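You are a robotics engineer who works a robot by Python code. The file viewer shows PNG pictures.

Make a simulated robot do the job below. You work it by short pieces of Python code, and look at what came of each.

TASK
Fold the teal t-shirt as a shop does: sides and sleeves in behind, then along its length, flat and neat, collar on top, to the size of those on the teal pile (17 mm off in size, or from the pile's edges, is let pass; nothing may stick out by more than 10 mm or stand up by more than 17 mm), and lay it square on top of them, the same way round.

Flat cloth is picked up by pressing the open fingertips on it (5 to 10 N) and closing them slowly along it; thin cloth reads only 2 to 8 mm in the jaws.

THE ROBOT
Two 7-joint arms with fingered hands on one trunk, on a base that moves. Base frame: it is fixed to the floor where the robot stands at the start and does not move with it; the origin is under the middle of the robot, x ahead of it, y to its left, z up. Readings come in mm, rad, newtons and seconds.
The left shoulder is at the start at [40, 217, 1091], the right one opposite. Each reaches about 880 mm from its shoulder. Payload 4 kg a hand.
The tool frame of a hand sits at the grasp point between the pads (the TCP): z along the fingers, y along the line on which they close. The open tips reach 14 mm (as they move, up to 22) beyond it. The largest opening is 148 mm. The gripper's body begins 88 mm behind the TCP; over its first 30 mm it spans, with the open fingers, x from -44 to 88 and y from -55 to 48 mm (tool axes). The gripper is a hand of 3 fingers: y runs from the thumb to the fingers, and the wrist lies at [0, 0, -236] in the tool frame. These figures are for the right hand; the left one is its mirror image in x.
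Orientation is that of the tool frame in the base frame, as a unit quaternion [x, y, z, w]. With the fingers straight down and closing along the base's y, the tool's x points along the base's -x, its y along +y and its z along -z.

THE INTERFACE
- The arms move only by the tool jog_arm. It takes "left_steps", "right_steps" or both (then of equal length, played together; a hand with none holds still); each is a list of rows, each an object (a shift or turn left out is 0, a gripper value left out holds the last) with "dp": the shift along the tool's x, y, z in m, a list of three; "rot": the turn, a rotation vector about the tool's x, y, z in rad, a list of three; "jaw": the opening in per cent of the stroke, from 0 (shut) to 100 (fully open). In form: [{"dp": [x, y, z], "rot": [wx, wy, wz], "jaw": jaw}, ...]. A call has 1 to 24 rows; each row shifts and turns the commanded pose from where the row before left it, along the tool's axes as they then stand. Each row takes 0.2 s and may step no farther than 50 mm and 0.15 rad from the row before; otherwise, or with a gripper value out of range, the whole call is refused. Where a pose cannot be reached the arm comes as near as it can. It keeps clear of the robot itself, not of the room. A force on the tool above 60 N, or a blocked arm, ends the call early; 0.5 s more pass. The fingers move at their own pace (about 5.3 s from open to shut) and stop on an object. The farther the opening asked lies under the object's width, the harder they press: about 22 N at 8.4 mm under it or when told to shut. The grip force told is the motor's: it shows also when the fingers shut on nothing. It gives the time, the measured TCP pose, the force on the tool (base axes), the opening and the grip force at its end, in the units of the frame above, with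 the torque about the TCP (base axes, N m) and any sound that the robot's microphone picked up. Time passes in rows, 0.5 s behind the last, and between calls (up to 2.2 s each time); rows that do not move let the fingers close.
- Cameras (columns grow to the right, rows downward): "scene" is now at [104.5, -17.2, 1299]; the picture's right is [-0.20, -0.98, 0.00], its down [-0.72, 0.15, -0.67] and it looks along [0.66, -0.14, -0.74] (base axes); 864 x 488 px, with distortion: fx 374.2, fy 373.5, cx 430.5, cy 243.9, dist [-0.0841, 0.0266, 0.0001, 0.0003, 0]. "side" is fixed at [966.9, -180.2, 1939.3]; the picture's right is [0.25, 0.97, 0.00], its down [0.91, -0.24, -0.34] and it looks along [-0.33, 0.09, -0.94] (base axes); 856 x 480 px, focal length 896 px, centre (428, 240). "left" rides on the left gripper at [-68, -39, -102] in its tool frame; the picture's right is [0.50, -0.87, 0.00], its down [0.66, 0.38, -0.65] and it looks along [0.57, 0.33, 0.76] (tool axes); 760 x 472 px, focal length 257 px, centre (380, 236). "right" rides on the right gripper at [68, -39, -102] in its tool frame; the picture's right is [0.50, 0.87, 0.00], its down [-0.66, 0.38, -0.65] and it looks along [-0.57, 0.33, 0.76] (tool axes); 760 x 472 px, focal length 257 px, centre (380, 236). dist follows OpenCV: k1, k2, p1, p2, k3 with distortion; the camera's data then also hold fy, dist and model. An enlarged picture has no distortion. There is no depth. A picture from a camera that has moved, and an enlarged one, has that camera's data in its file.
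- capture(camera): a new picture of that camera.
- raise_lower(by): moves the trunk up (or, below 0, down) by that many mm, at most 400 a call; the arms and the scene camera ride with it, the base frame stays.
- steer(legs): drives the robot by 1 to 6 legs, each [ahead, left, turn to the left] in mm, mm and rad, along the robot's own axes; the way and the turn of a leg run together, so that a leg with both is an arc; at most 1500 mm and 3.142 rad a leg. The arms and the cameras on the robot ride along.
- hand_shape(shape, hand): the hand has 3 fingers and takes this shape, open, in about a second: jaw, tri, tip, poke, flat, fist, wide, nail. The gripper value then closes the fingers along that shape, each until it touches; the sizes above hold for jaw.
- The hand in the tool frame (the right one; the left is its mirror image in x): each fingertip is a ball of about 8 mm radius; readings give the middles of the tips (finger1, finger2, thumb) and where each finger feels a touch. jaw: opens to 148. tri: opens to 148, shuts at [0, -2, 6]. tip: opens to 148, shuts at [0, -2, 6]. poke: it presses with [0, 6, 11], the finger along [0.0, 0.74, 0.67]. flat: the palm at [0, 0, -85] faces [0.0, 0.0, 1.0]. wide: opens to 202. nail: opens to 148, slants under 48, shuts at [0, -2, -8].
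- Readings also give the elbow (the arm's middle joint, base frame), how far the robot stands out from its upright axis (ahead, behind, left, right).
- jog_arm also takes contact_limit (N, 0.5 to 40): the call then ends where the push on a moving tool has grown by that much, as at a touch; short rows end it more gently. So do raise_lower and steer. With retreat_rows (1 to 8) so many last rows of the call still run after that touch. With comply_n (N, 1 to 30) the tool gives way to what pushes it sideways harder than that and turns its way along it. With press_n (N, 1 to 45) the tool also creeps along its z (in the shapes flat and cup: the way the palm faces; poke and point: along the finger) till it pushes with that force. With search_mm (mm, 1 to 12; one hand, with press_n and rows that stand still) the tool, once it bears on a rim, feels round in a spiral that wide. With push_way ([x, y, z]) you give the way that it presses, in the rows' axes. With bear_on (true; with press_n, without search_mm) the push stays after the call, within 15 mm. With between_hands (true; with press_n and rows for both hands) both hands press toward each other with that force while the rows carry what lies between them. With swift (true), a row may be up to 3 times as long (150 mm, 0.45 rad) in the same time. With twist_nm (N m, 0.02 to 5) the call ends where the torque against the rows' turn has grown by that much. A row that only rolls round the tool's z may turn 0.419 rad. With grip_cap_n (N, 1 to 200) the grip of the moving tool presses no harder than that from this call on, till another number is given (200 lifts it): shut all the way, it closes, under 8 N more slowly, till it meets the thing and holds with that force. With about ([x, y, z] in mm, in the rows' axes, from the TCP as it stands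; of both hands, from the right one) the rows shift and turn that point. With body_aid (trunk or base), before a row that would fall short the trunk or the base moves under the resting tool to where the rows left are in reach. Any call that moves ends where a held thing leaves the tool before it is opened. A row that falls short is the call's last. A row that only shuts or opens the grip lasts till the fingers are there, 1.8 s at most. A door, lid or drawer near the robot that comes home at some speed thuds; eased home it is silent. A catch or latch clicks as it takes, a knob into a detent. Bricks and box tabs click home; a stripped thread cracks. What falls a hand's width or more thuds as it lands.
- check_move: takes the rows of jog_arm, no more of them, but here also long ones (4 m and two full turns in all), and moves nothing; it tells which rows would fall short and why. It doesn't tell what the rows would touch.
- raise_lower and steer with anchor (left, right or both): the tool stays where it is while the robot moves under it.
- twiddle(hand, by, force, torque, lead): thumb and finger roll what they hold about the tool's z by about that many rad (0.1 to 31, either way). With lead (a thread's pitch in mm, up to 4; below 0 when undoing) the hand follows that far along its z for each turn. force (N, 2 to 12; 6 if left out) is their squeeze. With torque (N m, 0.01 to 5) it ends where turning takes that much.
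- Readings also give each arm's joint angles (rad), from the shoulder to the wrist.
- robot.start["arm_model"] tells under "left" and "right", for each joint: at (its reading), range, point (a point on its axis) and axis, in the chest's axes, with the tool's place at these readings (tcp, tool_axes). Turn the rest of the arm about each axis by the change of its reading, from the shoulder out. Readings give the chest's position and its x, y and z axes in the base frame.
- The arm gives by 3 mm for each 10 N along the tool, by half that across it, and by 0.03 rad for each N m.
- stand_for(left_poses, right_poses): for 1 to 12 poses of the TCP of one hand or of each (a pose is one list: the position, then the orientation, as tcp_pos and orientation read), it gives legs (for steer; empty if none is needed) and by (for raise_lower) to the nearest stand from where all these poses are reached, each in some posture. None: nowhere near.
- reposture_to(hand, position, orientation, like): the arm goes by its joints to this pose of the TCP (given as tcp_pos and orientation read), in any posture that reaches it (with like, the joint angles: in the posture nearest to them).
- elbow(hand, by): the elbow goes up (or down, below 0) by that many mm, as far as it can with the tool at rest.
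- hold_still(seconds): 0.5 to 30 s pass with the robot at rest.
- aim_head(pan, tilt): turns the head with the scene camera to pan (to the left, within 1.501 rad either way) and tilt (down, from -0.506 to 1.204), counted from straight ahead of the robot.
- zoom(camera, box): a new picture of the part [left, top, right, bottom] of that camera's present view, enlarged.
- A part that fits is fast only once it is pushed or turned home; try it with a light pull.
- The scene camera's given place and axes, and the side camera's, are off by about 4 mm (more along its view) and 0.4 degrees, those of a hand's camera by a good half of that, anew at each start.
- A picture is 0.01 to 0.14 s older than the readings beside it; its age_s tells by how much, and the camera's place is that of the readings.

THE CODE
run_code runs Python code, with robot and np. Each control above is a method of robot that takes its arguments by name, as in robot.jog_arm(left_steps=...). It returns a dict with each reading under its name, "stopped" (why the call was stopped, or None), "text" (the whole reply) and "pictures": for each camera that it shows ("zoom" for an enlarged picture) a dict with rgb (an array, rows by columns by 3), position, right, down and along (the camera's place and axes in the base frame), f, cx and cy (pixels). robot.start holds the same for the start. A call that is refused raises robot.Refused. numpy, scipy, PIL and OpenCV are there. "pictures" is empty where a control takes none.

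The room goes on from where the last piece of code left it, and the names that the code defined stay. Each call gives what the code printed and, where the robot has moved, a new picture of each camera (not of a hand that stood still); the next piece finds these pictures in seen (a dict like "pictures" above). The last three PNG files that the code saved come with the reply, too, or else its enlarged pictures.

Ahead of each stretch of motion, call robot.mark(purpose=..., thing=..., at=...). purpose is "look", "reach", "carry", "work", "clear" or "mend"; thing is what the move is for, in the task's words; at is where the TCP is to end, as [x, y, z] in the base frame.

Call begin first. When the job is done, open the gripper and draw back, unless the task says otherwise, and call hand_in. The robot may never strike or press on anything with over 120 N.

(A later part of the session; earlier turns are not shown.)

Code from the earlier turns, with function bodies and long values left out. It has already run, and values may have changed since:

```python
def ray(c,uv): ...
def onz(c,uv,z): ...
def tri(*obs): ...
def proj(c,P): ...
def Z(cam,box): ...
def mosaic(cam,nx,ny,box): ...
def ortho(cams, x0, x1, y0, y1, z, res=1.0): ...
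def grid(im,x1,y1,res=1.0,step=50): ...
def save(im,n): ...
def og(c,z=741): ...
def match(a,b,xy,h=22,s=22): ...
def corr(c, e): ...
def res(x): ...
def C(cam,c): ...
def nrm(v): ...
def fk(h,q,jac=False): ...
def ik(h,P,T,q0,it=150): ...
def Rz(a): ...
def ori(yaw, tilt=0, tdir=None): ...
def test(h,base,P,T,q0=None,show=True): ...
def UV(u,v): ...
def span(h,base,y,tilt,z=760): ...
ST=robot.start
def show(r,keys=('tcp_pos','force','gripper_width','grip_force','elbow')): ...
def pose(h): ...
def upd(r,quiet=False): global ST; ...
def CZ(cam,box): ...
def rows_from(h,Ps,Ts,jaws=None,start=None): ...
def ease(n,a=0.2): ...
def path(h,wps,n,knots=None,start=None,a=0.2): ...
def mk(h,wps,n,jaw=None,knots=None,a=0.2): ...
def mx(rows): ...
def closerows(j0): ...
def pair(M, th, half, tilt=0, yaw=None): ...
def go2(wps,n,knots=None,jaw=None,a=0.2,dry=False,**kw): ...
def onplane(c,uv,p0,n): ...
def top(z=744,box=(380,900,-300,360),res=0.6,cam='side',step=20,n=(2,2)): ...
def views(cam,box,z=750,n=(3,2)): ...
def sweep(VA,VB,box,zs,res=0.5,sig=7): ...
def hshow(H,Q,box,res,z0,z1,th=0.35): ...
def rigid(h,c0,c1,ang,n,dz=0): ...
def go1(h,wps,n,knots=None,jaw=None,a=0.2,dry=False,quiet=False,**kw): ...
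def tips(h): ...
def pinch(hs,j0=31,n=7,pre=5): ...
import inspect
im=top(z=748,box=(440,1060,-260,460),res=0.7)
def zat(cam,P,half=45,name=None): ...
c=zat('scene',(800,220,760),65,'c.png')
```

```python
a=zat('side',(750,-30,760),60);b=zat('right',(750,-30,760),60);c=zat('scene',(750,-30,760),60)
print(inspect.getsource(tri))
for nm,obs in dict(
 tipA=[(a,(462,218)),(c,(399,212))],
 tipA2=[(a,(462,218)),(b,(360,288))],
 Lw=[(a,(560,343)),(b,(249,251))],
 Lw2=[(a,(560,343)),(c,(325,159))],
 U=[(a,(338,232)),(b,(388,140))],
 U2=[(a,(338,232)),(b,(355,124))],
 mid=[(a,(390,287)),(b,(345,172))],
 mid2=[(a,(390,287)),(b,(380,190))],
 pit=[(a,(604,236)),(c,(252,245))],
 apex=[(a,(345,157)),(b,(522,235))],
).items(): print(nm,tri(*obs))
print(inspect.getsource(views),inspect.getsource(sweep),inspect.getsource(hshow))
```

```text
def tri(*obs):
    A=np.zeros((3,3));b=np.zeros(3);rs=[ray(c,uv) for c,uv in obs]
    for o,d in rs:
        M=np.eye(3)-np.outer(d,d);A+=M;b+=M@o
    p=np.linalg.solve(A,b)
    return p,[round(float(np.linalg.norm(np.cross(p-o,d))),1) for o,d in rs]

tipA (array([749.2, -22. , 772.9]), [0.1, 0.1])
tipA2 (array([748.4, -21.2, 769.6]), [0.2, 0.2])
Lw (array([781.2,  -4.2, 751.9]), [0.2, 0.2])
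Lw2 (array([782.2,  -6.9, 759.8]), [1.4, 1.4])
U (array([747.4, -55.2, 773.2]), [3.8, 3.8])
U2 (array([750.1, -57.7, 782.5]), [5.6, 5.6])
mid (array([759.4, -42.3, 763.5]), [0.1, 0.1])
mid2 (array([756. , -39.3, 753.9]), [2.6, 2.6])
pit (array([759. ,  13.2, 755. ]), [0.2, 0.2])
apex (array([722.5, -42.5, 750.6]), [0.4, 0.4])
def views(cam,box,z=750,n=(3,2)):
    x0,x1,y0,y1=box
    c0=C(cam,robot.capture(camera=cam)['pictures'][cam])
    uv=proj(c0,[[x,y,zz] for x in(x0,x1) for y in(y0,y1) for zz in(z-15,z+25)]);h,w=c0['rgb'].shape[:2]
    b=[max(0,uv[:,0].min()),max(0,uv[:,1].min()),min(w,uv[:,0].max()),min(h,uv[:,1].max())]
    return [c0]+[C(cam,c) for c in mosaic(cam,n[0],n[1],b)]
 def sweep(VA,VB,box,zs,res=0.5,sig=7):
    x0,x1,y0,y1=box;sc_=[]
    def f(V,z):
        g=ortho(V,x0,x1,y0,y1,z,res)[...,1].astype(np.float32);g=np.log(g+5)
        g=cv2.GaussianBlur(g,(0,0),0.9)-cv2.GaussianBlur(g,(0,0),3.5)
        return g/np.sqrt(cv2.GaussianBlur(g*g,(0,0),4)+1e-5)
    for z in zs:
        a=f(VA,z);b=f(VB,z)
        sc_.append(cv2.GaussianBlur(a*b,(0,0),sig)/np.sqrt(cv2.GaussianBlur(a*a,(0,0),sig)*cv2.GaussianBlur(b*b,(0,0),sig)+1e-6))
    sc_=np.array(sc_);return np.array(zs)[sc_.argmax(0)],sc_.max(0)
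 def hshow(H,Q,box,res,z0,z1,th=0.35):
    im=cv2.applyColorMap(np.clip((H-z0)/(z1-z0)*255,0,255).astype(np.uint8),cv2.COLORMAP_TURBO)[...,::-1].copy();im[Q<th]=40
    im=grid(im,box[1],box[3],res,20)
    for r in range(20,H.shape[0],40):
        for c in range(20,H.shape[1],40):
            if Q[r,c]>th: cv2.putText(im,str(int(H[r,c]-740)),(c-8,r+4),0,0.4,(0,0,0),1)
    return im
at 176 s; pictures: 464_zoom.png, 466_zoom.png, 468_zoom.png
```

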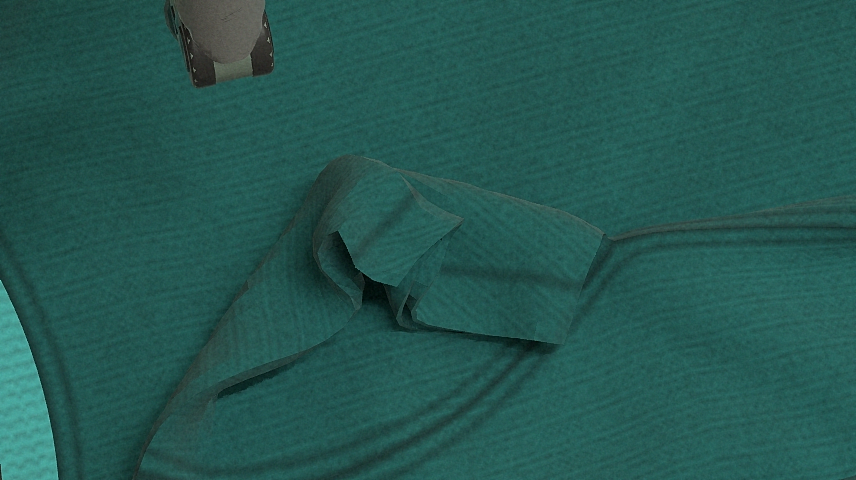

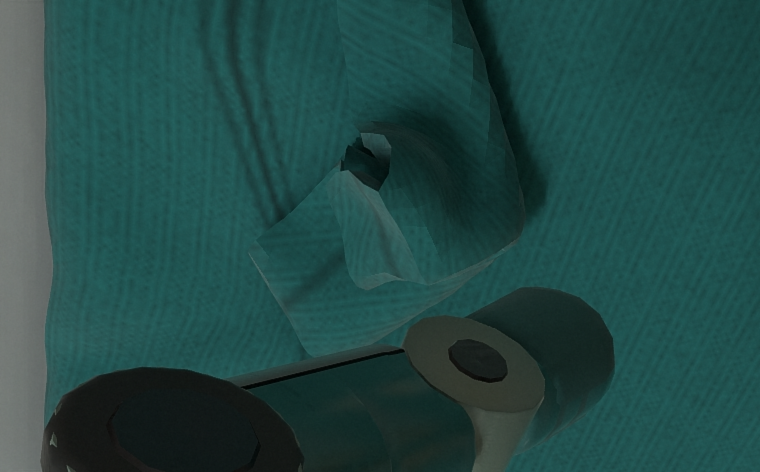

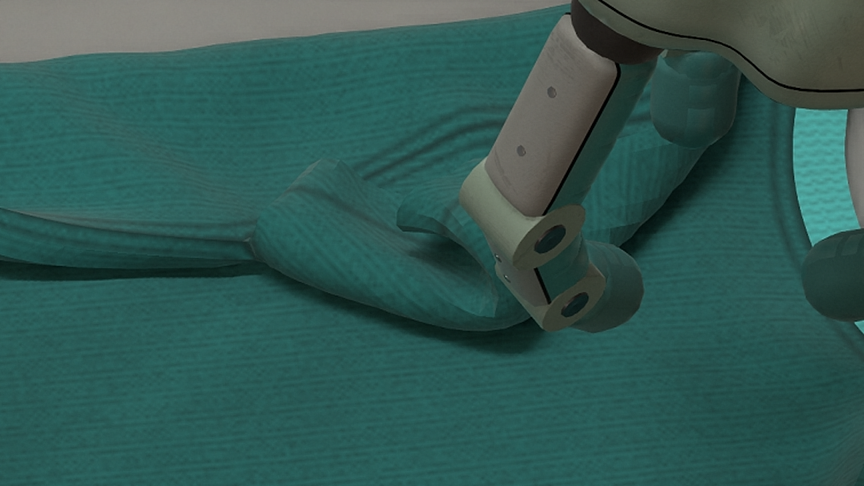

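```python
robot.mark(purpose='mend',thing='teal t-shirt (far sleeve)',at=[715,-39,766])
T=ori(3)
r=go1('right',[((745,-42,805),T),((763,-35,780),T),((761,-35,767.5),T)],10,jaw=26)
r=go1('right',[((715,-39,766.5),T)],8)
a=zat('side',(740,-30,760),75,'a.png');b=zat('right',(740,-30,760),75,'b.png');c=zat('scene',(740,-30,760),75,'c.png')
```

```text
t 178.3 stopped None
  left tcp_pos=[734.9, 250.1, 850.4] force=[0.0, 0.3, 0.2] gripper_width=42.5 grip_force=0.0 elbow=[505.0, 453.0, 1098.0] q [1.6, 0.46, -1.62, 1.47, -2.2, 1.74, 0.45]
  right tcp_pos=[760.8, -35.1, 767.3] force=[-0.3, 0.5, -0.8] gripper_width=38.8 grip_force=0.0 elbow=[568.0, -231.0, 1073.0] q [1.54, 0.4, -1.81, 1.24, -1.98, 1.58, 0.39]
  base [153.6, 70.0, 0.082] chest [160.9, 70.4, 1089.4] out [660.0, 280.0, 420.0, 410.0]
t 180.2 stopped None
  left tcp_pos=[735.0, 250.0, 850.3] force=[0.0, 0.2, 0.5] gripper_width=42.5 grip_force=0.0 elbow=[505.0, 452.0, 1098.0] q [1.6, 0.46, -1.62, 1.47, -2.2, 1.74, 0.45]
  right tcp_pos=[715.1, -38.8, 766.7] force=[0.3, 0.1, -1.1] gripper_width=38.8 grip_force=0.0 elbow=[558.0, -263.0, 1075.0] q [1.55, 0.5, -1.81, 1.5, -2.04, 1.57, 0.58]
  base [153.6, 70.0, 0.082] chest [160.7, 70.4, 1089.4] out [660.0, 280.0, 420.0, 440.0]
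at 180 s; pictures: scene, right, side, a.png, b.png, c.png
```

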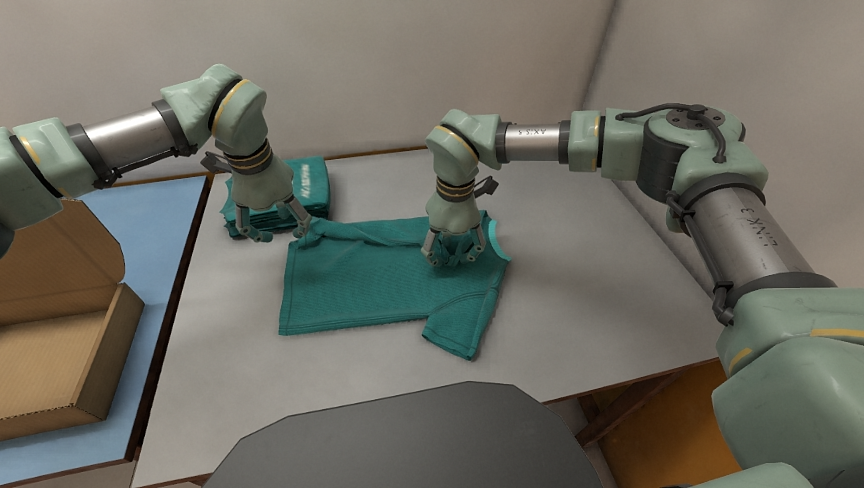

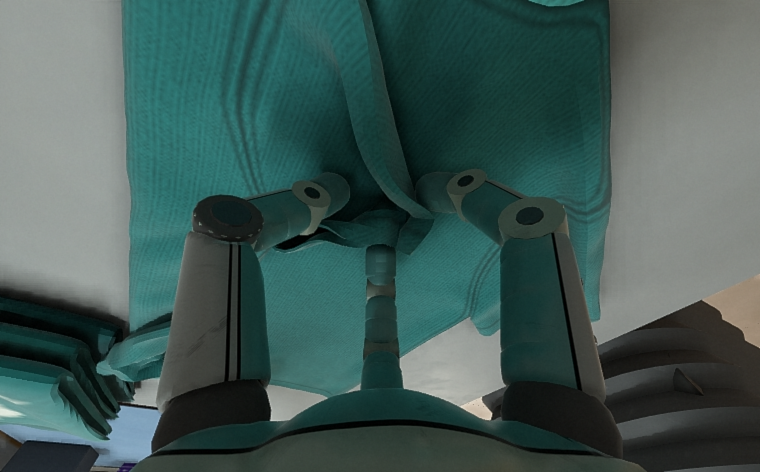

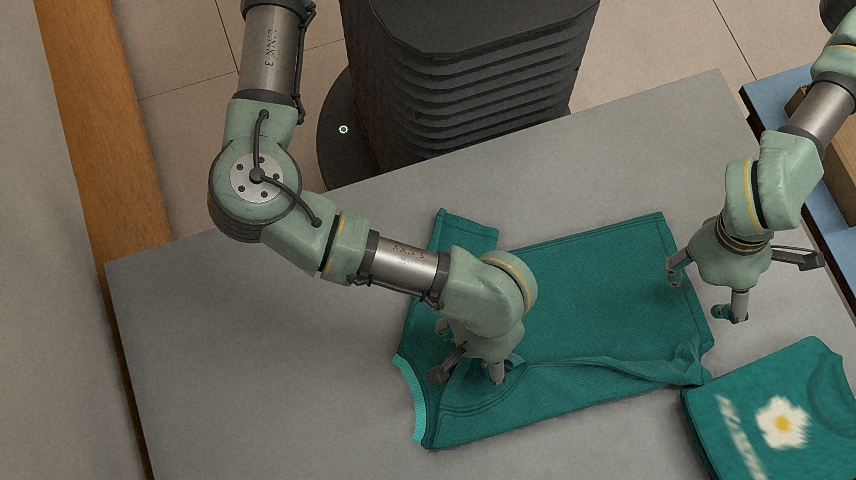

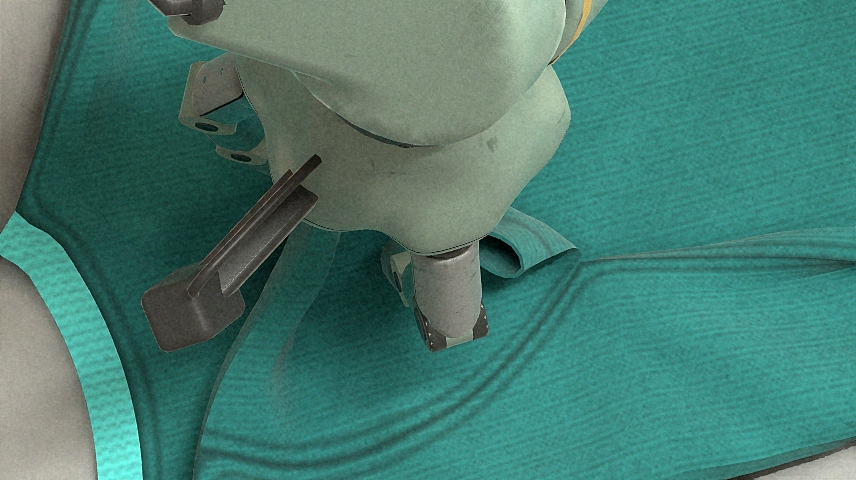

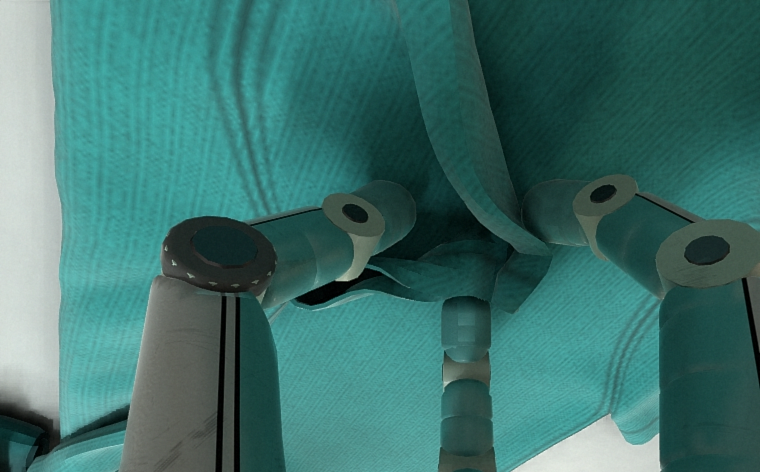

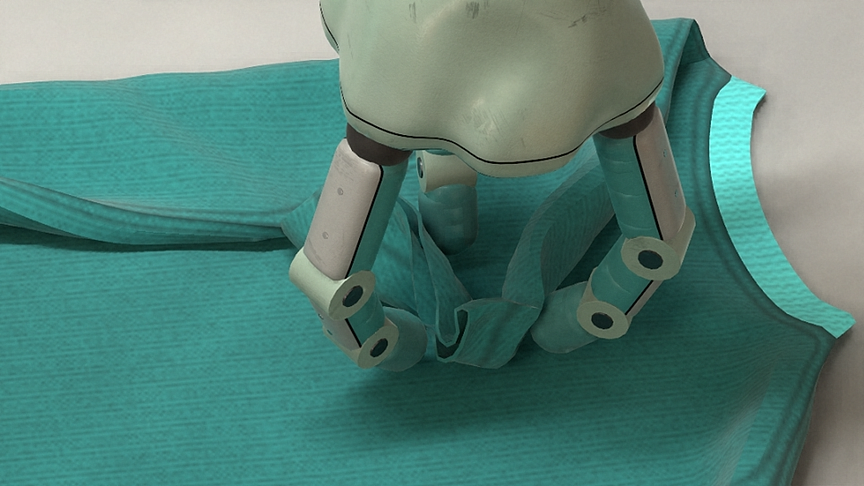

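```python
robot.mark(purpose='mend',thing='teal t-shirt (far sleeve)',at=[650,-40,765])
r=go1('right',[((650,-40,765),T)],10,jaw=[29,32,35,38,41,44,46,46,46,46])
print(tips('right'))
a=zat('side',(720,-30,760),85,'a.png');b=zat('right',(700,-30,755),75,'b.png');c=zat('scene',(720,-30,760),75,'c.png')
```

```text
t 182.8 stopped None
  left tcp_pos=[735.0, 250.0, 850.3] force=[0.1, 0.2, 0.2] gripper_width=42.5 grip_force=0.1 elbow=[505.0, 452.0, 1098.0] q [1.6, 0.46, -1.62, 1.47, -2.2, 1.74, 0.44]
  right tcp_pos=[649.6, -40.3, 764.5] force=[-0.2, 0.7, 0.1] gripper_width=67.3 grip_force=0.1 elbow=[546.0, -292.0, 1074.0] q [1.54, 0.58, -1.82, 1.8, -2.12, 1.58, 0.8]
  base [153.6, 70.0, 0.082] chest [160.5, 70.3, 1089.4] out [660.0, 280.0, 420.0, 460.0]
[[630.5, -77.1, 758.4], [627.1, -5.3, 758.5], [691.6, -38.5, 758.3]]
at 183 s; pictures: scene, right, side, a.png, b.png, c.png
```

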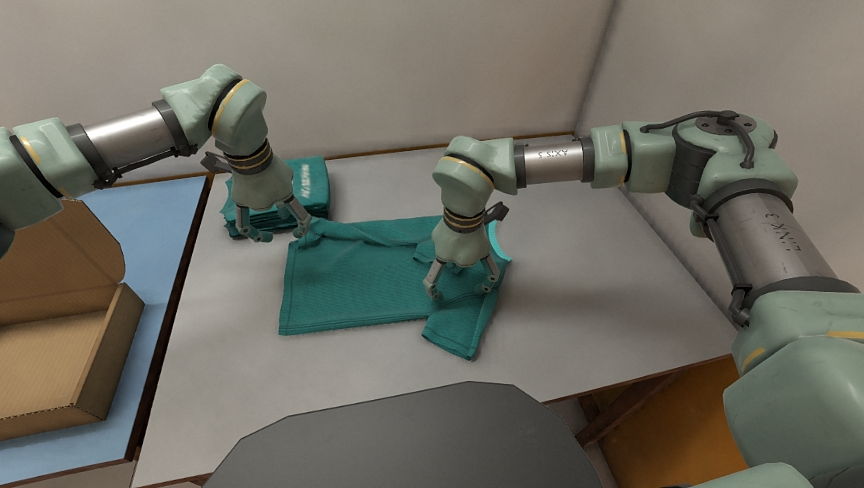

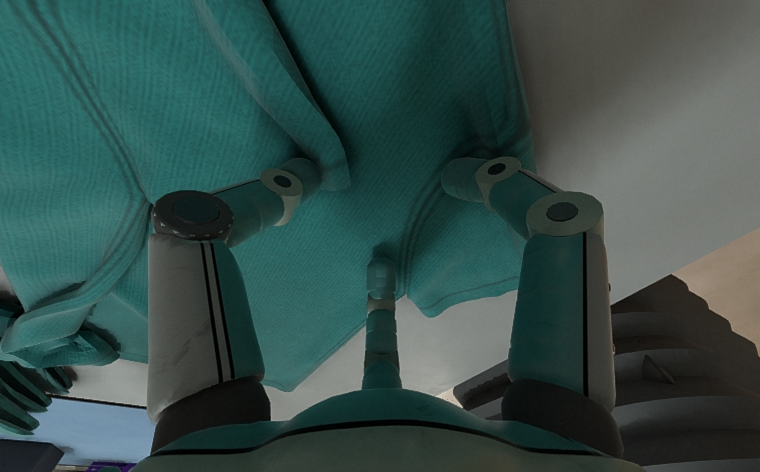

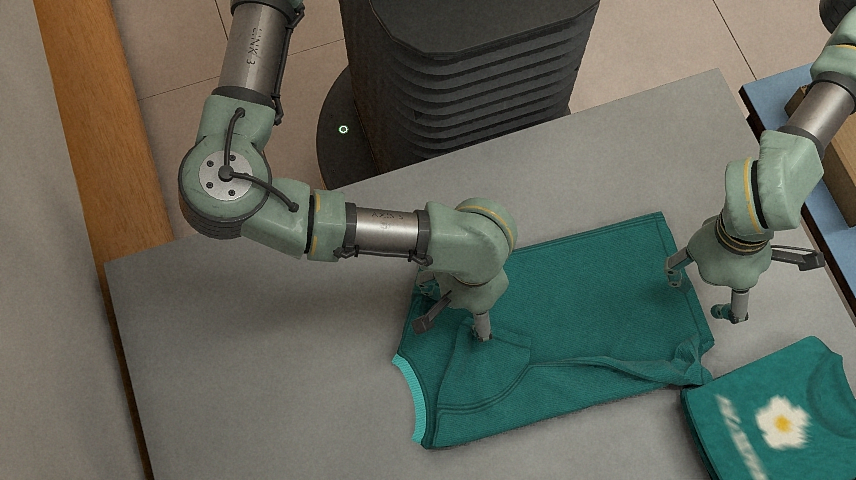

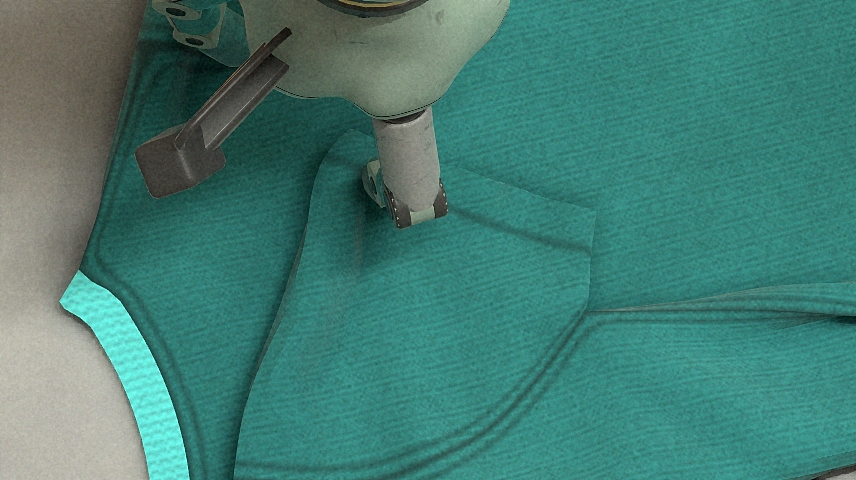

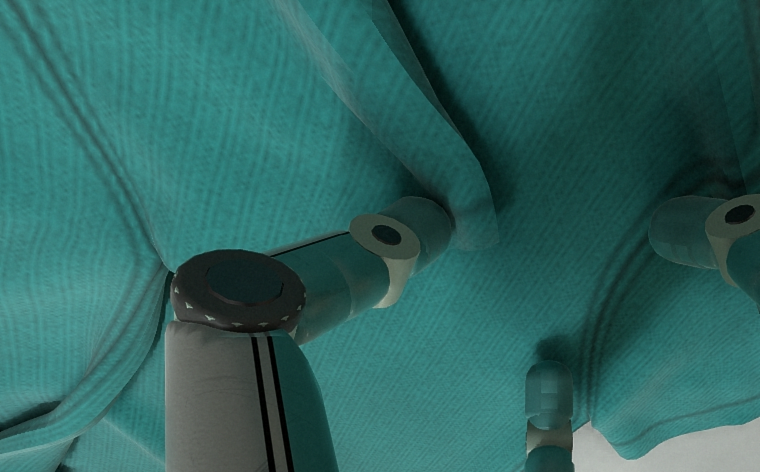

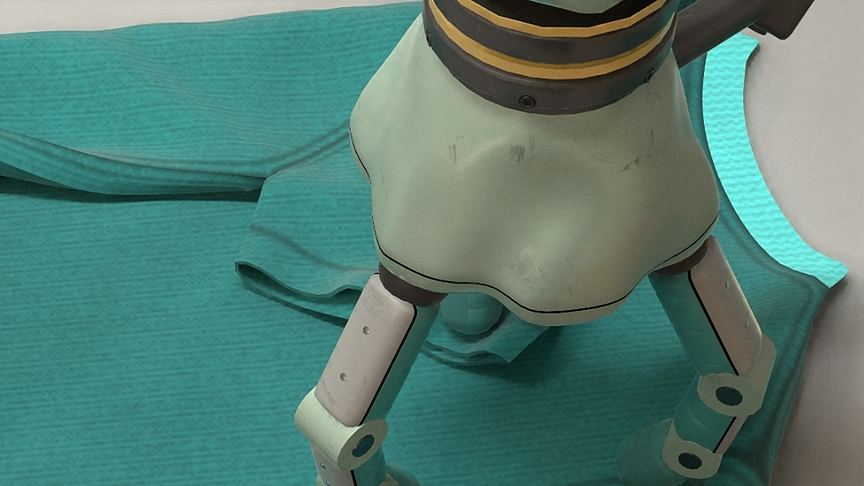

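```python
save(top(z=745,box=(470,700,-170,300),res=0.45,cam='side'),'t1.png')
save(top(z=745,box=(470,700,-170,300),res=0.45,cam='scene'),'t2.png')
c=zat('scene',(540,-20,745),70,'c.png')
```

```text
at 183 s; pictures: t1.png, t2.png, c.png
```

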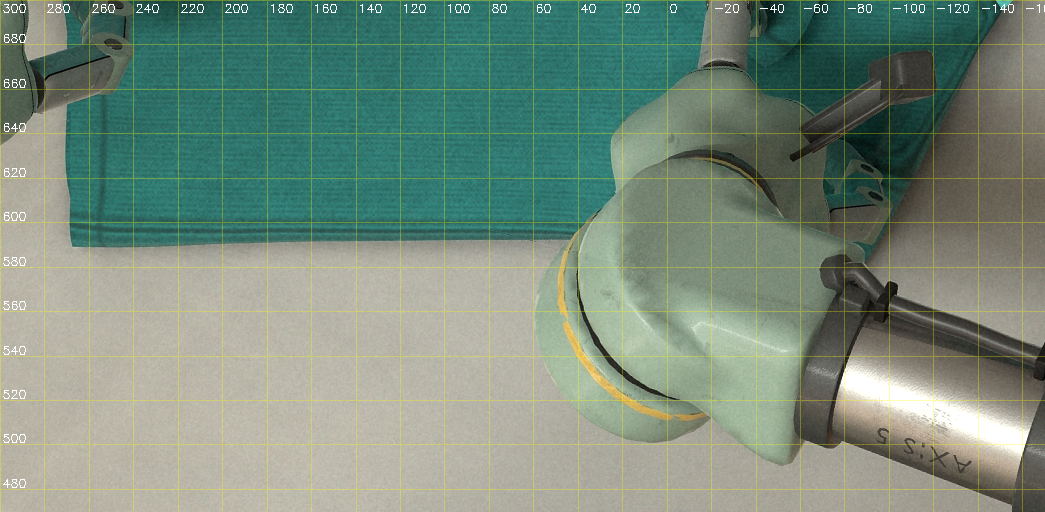

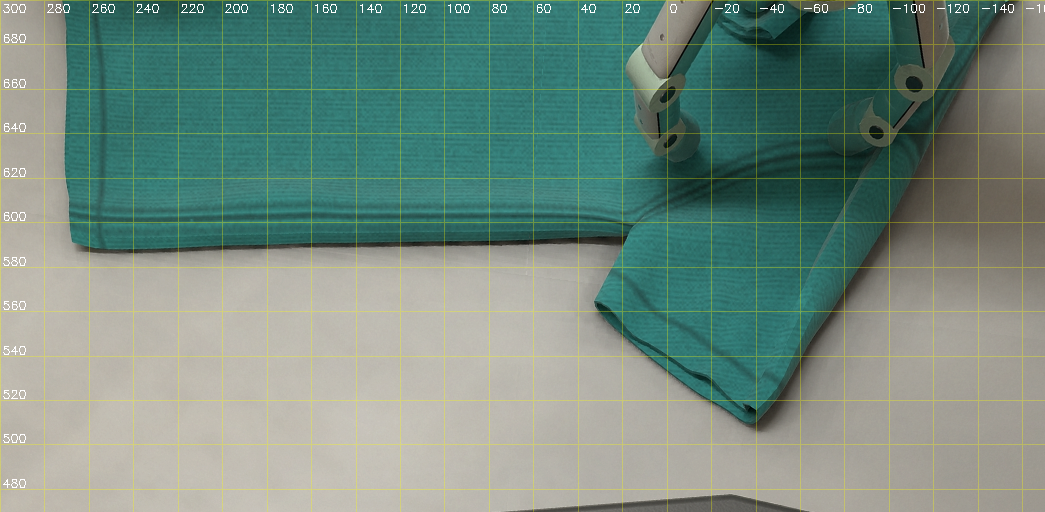

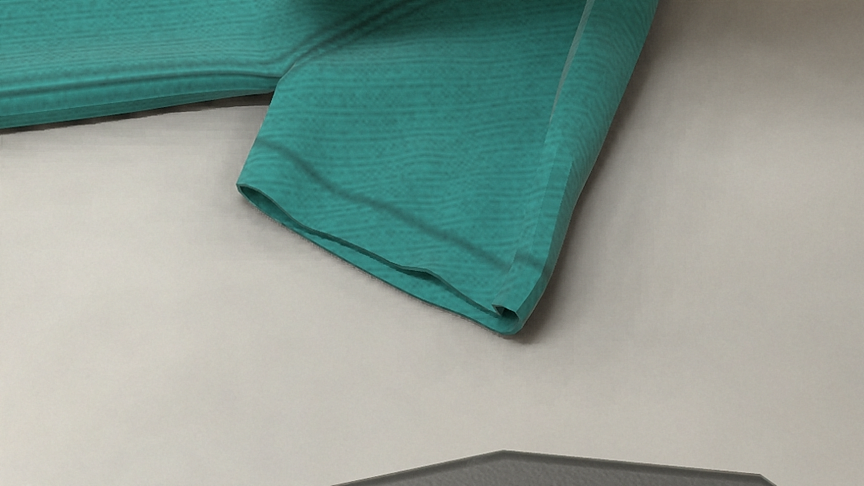

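```python
robot.mark(purpose='reach',thing='teal t-shirt (near hem corner and near cuff)',at=[541,-15,759])
TL=ori(0);TR=ori(-37)
wps=[(((690,247,825),ori(2,4)),((615,-38,778),ori(-5))),
     (((612,243,785),TL),((550,-19,783),ori(-32))),
     (((601,243,761),TL),((541.5,-15,761),TR))]
r=go2(wps,14,jaw=31)
print(tips('left'),tips('right'))
b=zat('right',(541,-15,745),60,'b.png');a=zat('left',(601,243,745),60,'a.png');c=zat('scene',(580,100,745),130,'c.png')
```

```text
t 186.8 stopped None
  left tcp_pos=[601.2, 243.7, 761.0] force=[0.3, 0.6, 0.5] gripper_width=46.5 grip_force=0.0 elbow=[478.0, 492.0, 1043.0] q [1.42, 0.59, -1.68, 1.88, -2.28, 1.72, 0.72]
  right tcp_pos=[542.0, -16.4, 759.9] force=[0.1, 0.5, -0.3] gripper_width=45.3 grip_force=0.0 elbow=[542.0, -292.0, 1039.0] q [1.41, 0.58, -1.72, 2.17, -2.37, 1.75, 1.8]
  base [153.6, 70.0, 0.082] chest [160.0, 70.5, 1093.9] out [530.0, 280.0, 460.0, 460.0]
[[585.2, 270.8, 754.9], [587.3, 217.9, 754.6], [632.3, 242.9, 755.1]] [[514.3, -28.5, 754.1], [546.1, 13.5, 753.0], [566.7, -35.1, 754.4]]
at 187 s; pictures: scene, right, left, side, b.png, a.png, c.png
```

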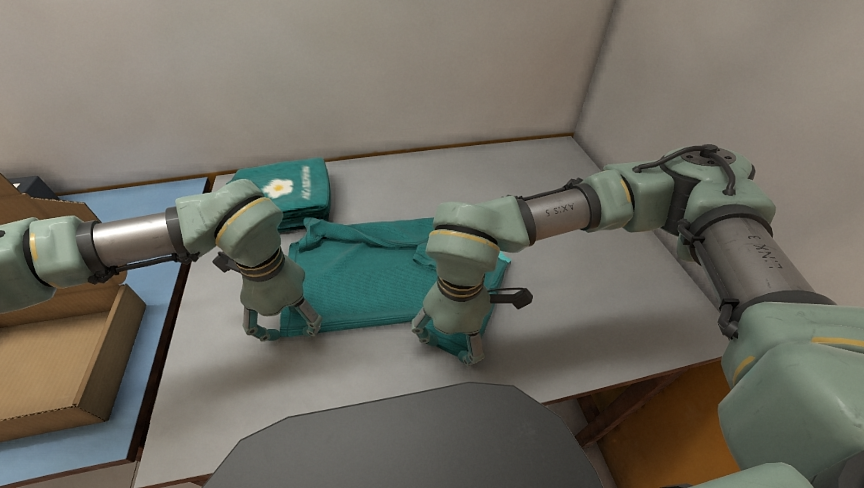

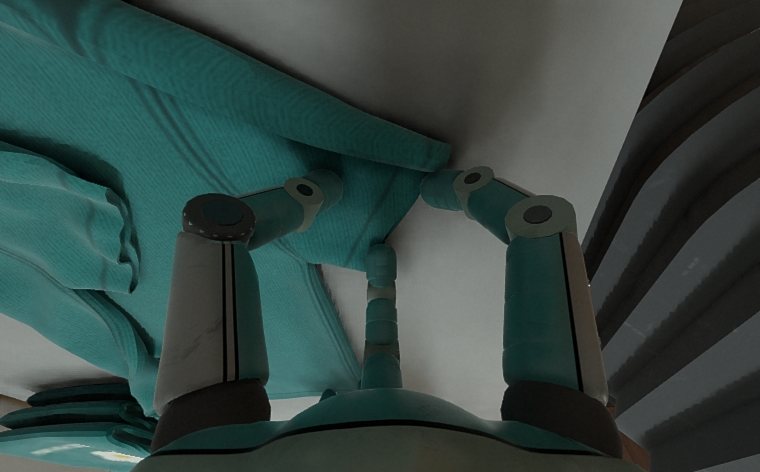

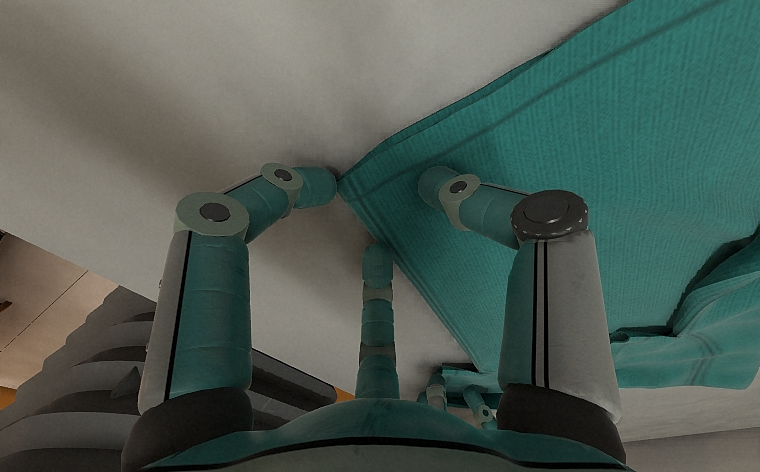

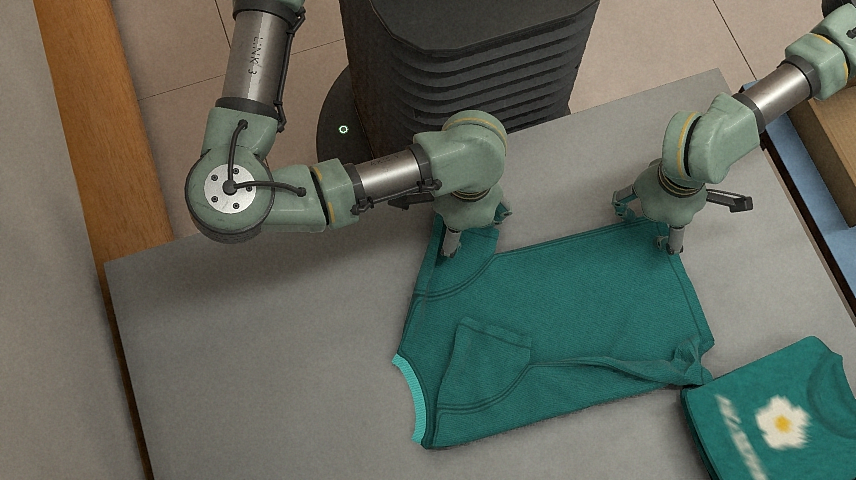

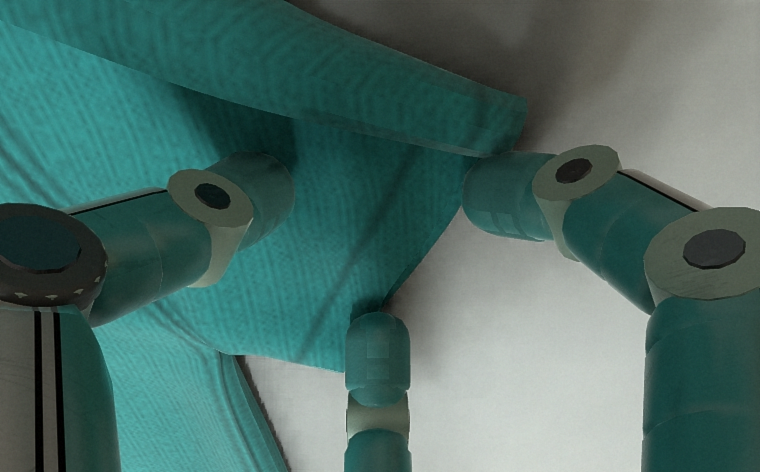

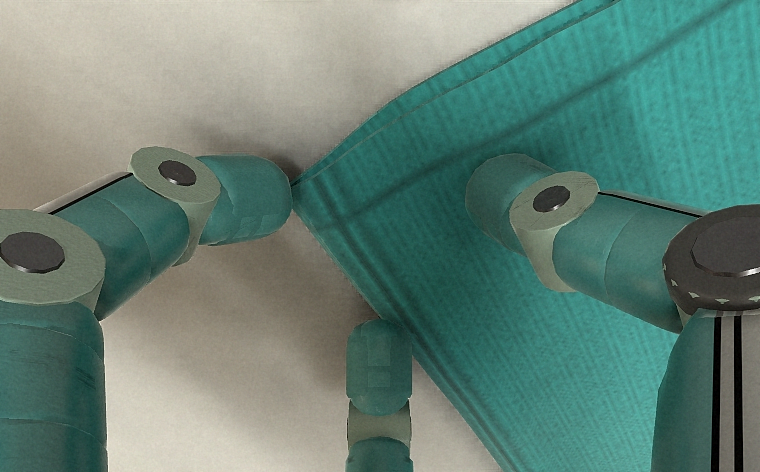

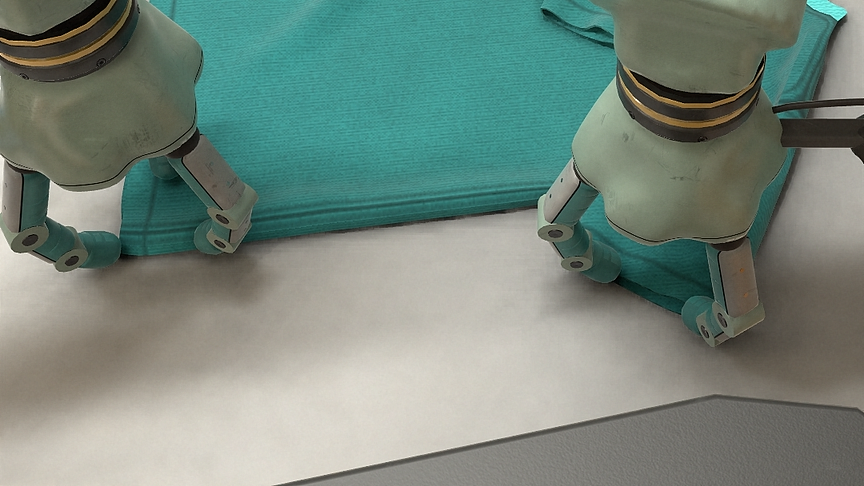

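```python
robot.mark(purpose='reach',thing='teal t-shirt (near hem corner and near cuff)',at=[542,-15,757])
L=mk('left',[((603,237,758.5),TL)],3);R=mk('right',[((542.5,-15.5,758.5),TR)],3)
st=[{'dp':[0,0,0]}]*3
cr=closerows(31)+[{'dp':[0,0,0],'jaw':0.0}]
r=upd(robot.jog_arm(left_steps=L+st+cr,right_steps=R+st+cr,press_n=7))
print(tips('left'),tips('right'))
b=zat('right',pose('right')[0],50,'b.png');a=zat('left',pose('left')[0],50,'a.png');c=zat('scene',(580,100,745),130,'c.png')
```

```text
t 192.7 stopped None
  left tcp_pos=[602.8, 236.4, 753.5] force=[1.5, 0.4, 5.7] gripper_width=16.4 grip_force=21.6 elbow=[482.0, 485.0, 1038.0] q [1.4, 0.57, -1.68, 1.87, -2.3, 1.71, 0.72]
  right tcp_pos=[542.9, -15.2, 752.8] force=[1.6, -0.1, 7.2] gripper_width=16.7 grip_force=21.9 elbow=[542.0, -291.0, 1033.0] q [1.39, 0.58, -1.73, 2.15, -2.38, 1.74, 1.79]
  base [153.6, 70.0, 0.082] chest [159.1, 70.2, 1094.0] out [530.0, 280.0, 450.0, 460.0]
[[599.2, 244.2, 750.0], [598.8, 228.1, 750.5], [612.4, 236.5, 750.6]] [[534.0, -18.7, 749.8], [543.8, -6.1, 750.6], [551.1, -21.3, 748.7]]
at 193 s; pictures: scene, right, left, side, b.png, a.png, c.png
```

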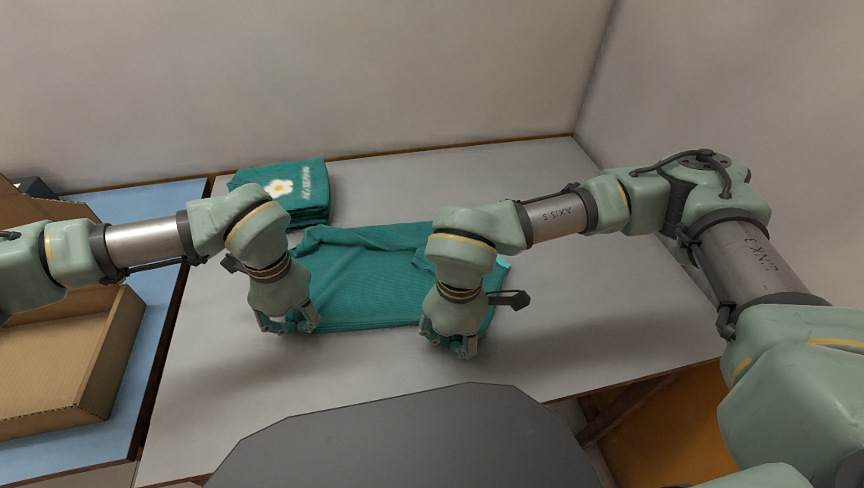

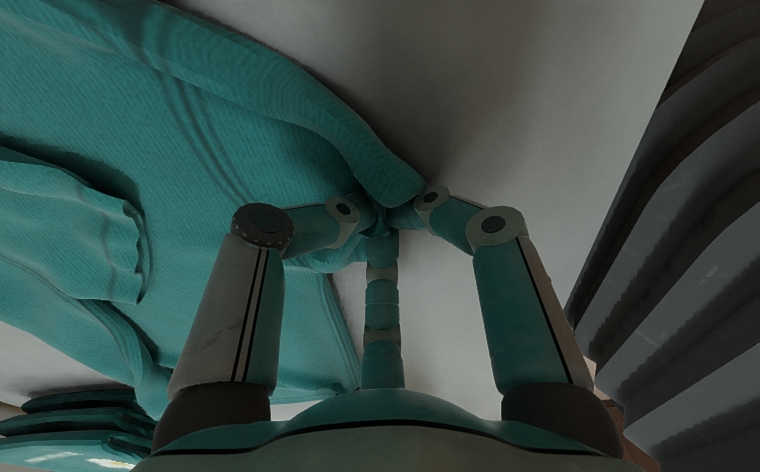

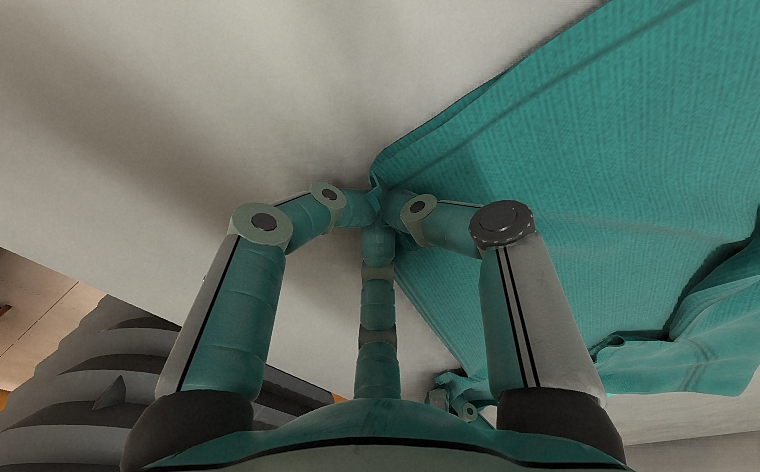

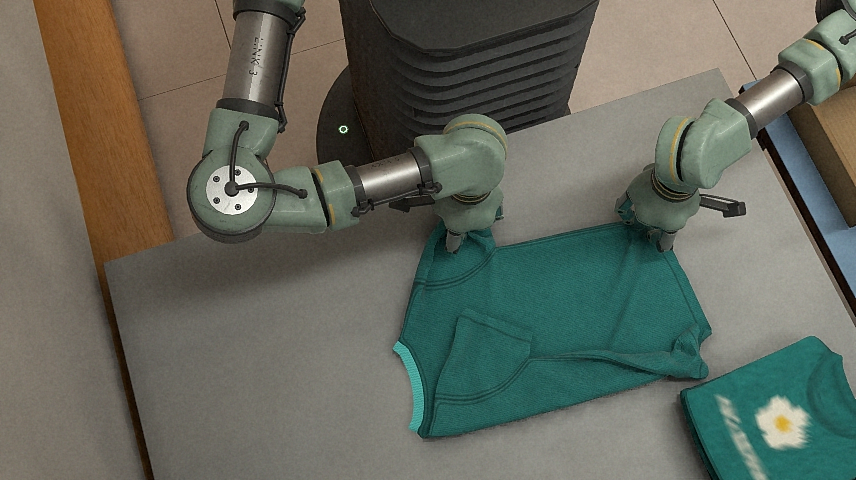

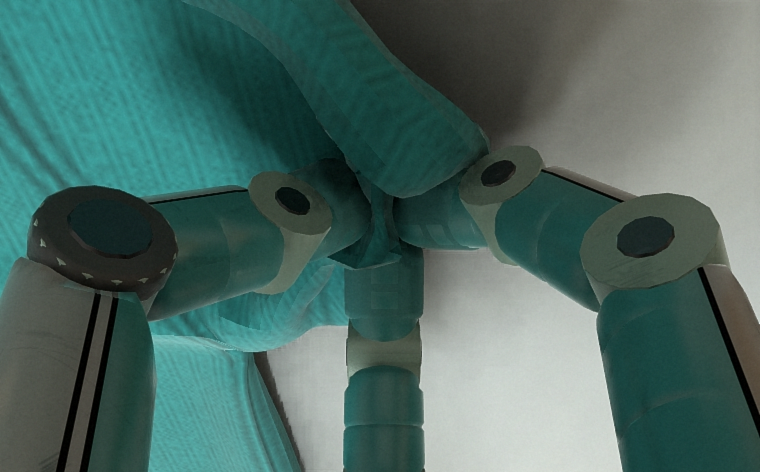

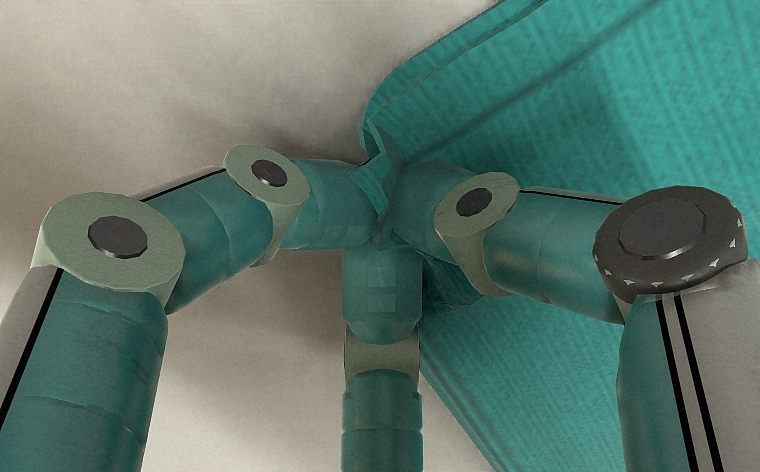

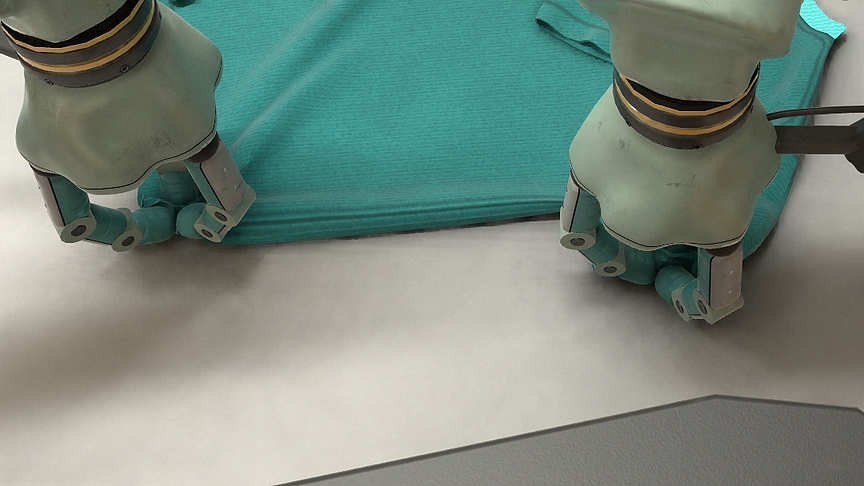

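```python
robot.mark(purpose='work',thing='teal t-shirt (draw it nearer)',at=[488,-22,768])
r=go2([(((590,237,765),TL),((530,-16,765),TR)),(((548,241,768),TL),((488,-22,768),TR))],9)
save(top(z=745,box=(440,860,-180,300),res=0.5,cam='side'),'t1.png')
save(top(z=745,box=(440,860,-180,300),res=0.5,cam='scene'),'t2.png')
```

```text
t 195.0 stopped None
  left tcp_pos=[548.3, 241.5, 765.6] force=[0.5, 0.4, 0.0] gripper_width=16.4 grip_force=21.9 elbow=[466.0, 508.0, 1040.0] q [1.4, 0.64, -1.68, 2.09, -2.33, 1.75, 0.85]
  right tcp_pos=[487.5, -21.8, 765.8] force=[0.5, 0.1, -1.2] gripper_width=16.7 grip_force=21.7 elbow=[540.0, -294.0, 1031.0] q [1.38, 0.59, -1.72, 2.36, -2.44, 1.82, 1.96]
  base [153.6, 70.0, 0.082] chest [159.6, 70.6, 1094.0] out [470.0, 280.0, 480.0, 460.0]
at 195 s; pictures: scene, right, left, side, t1.png, t2.png
```

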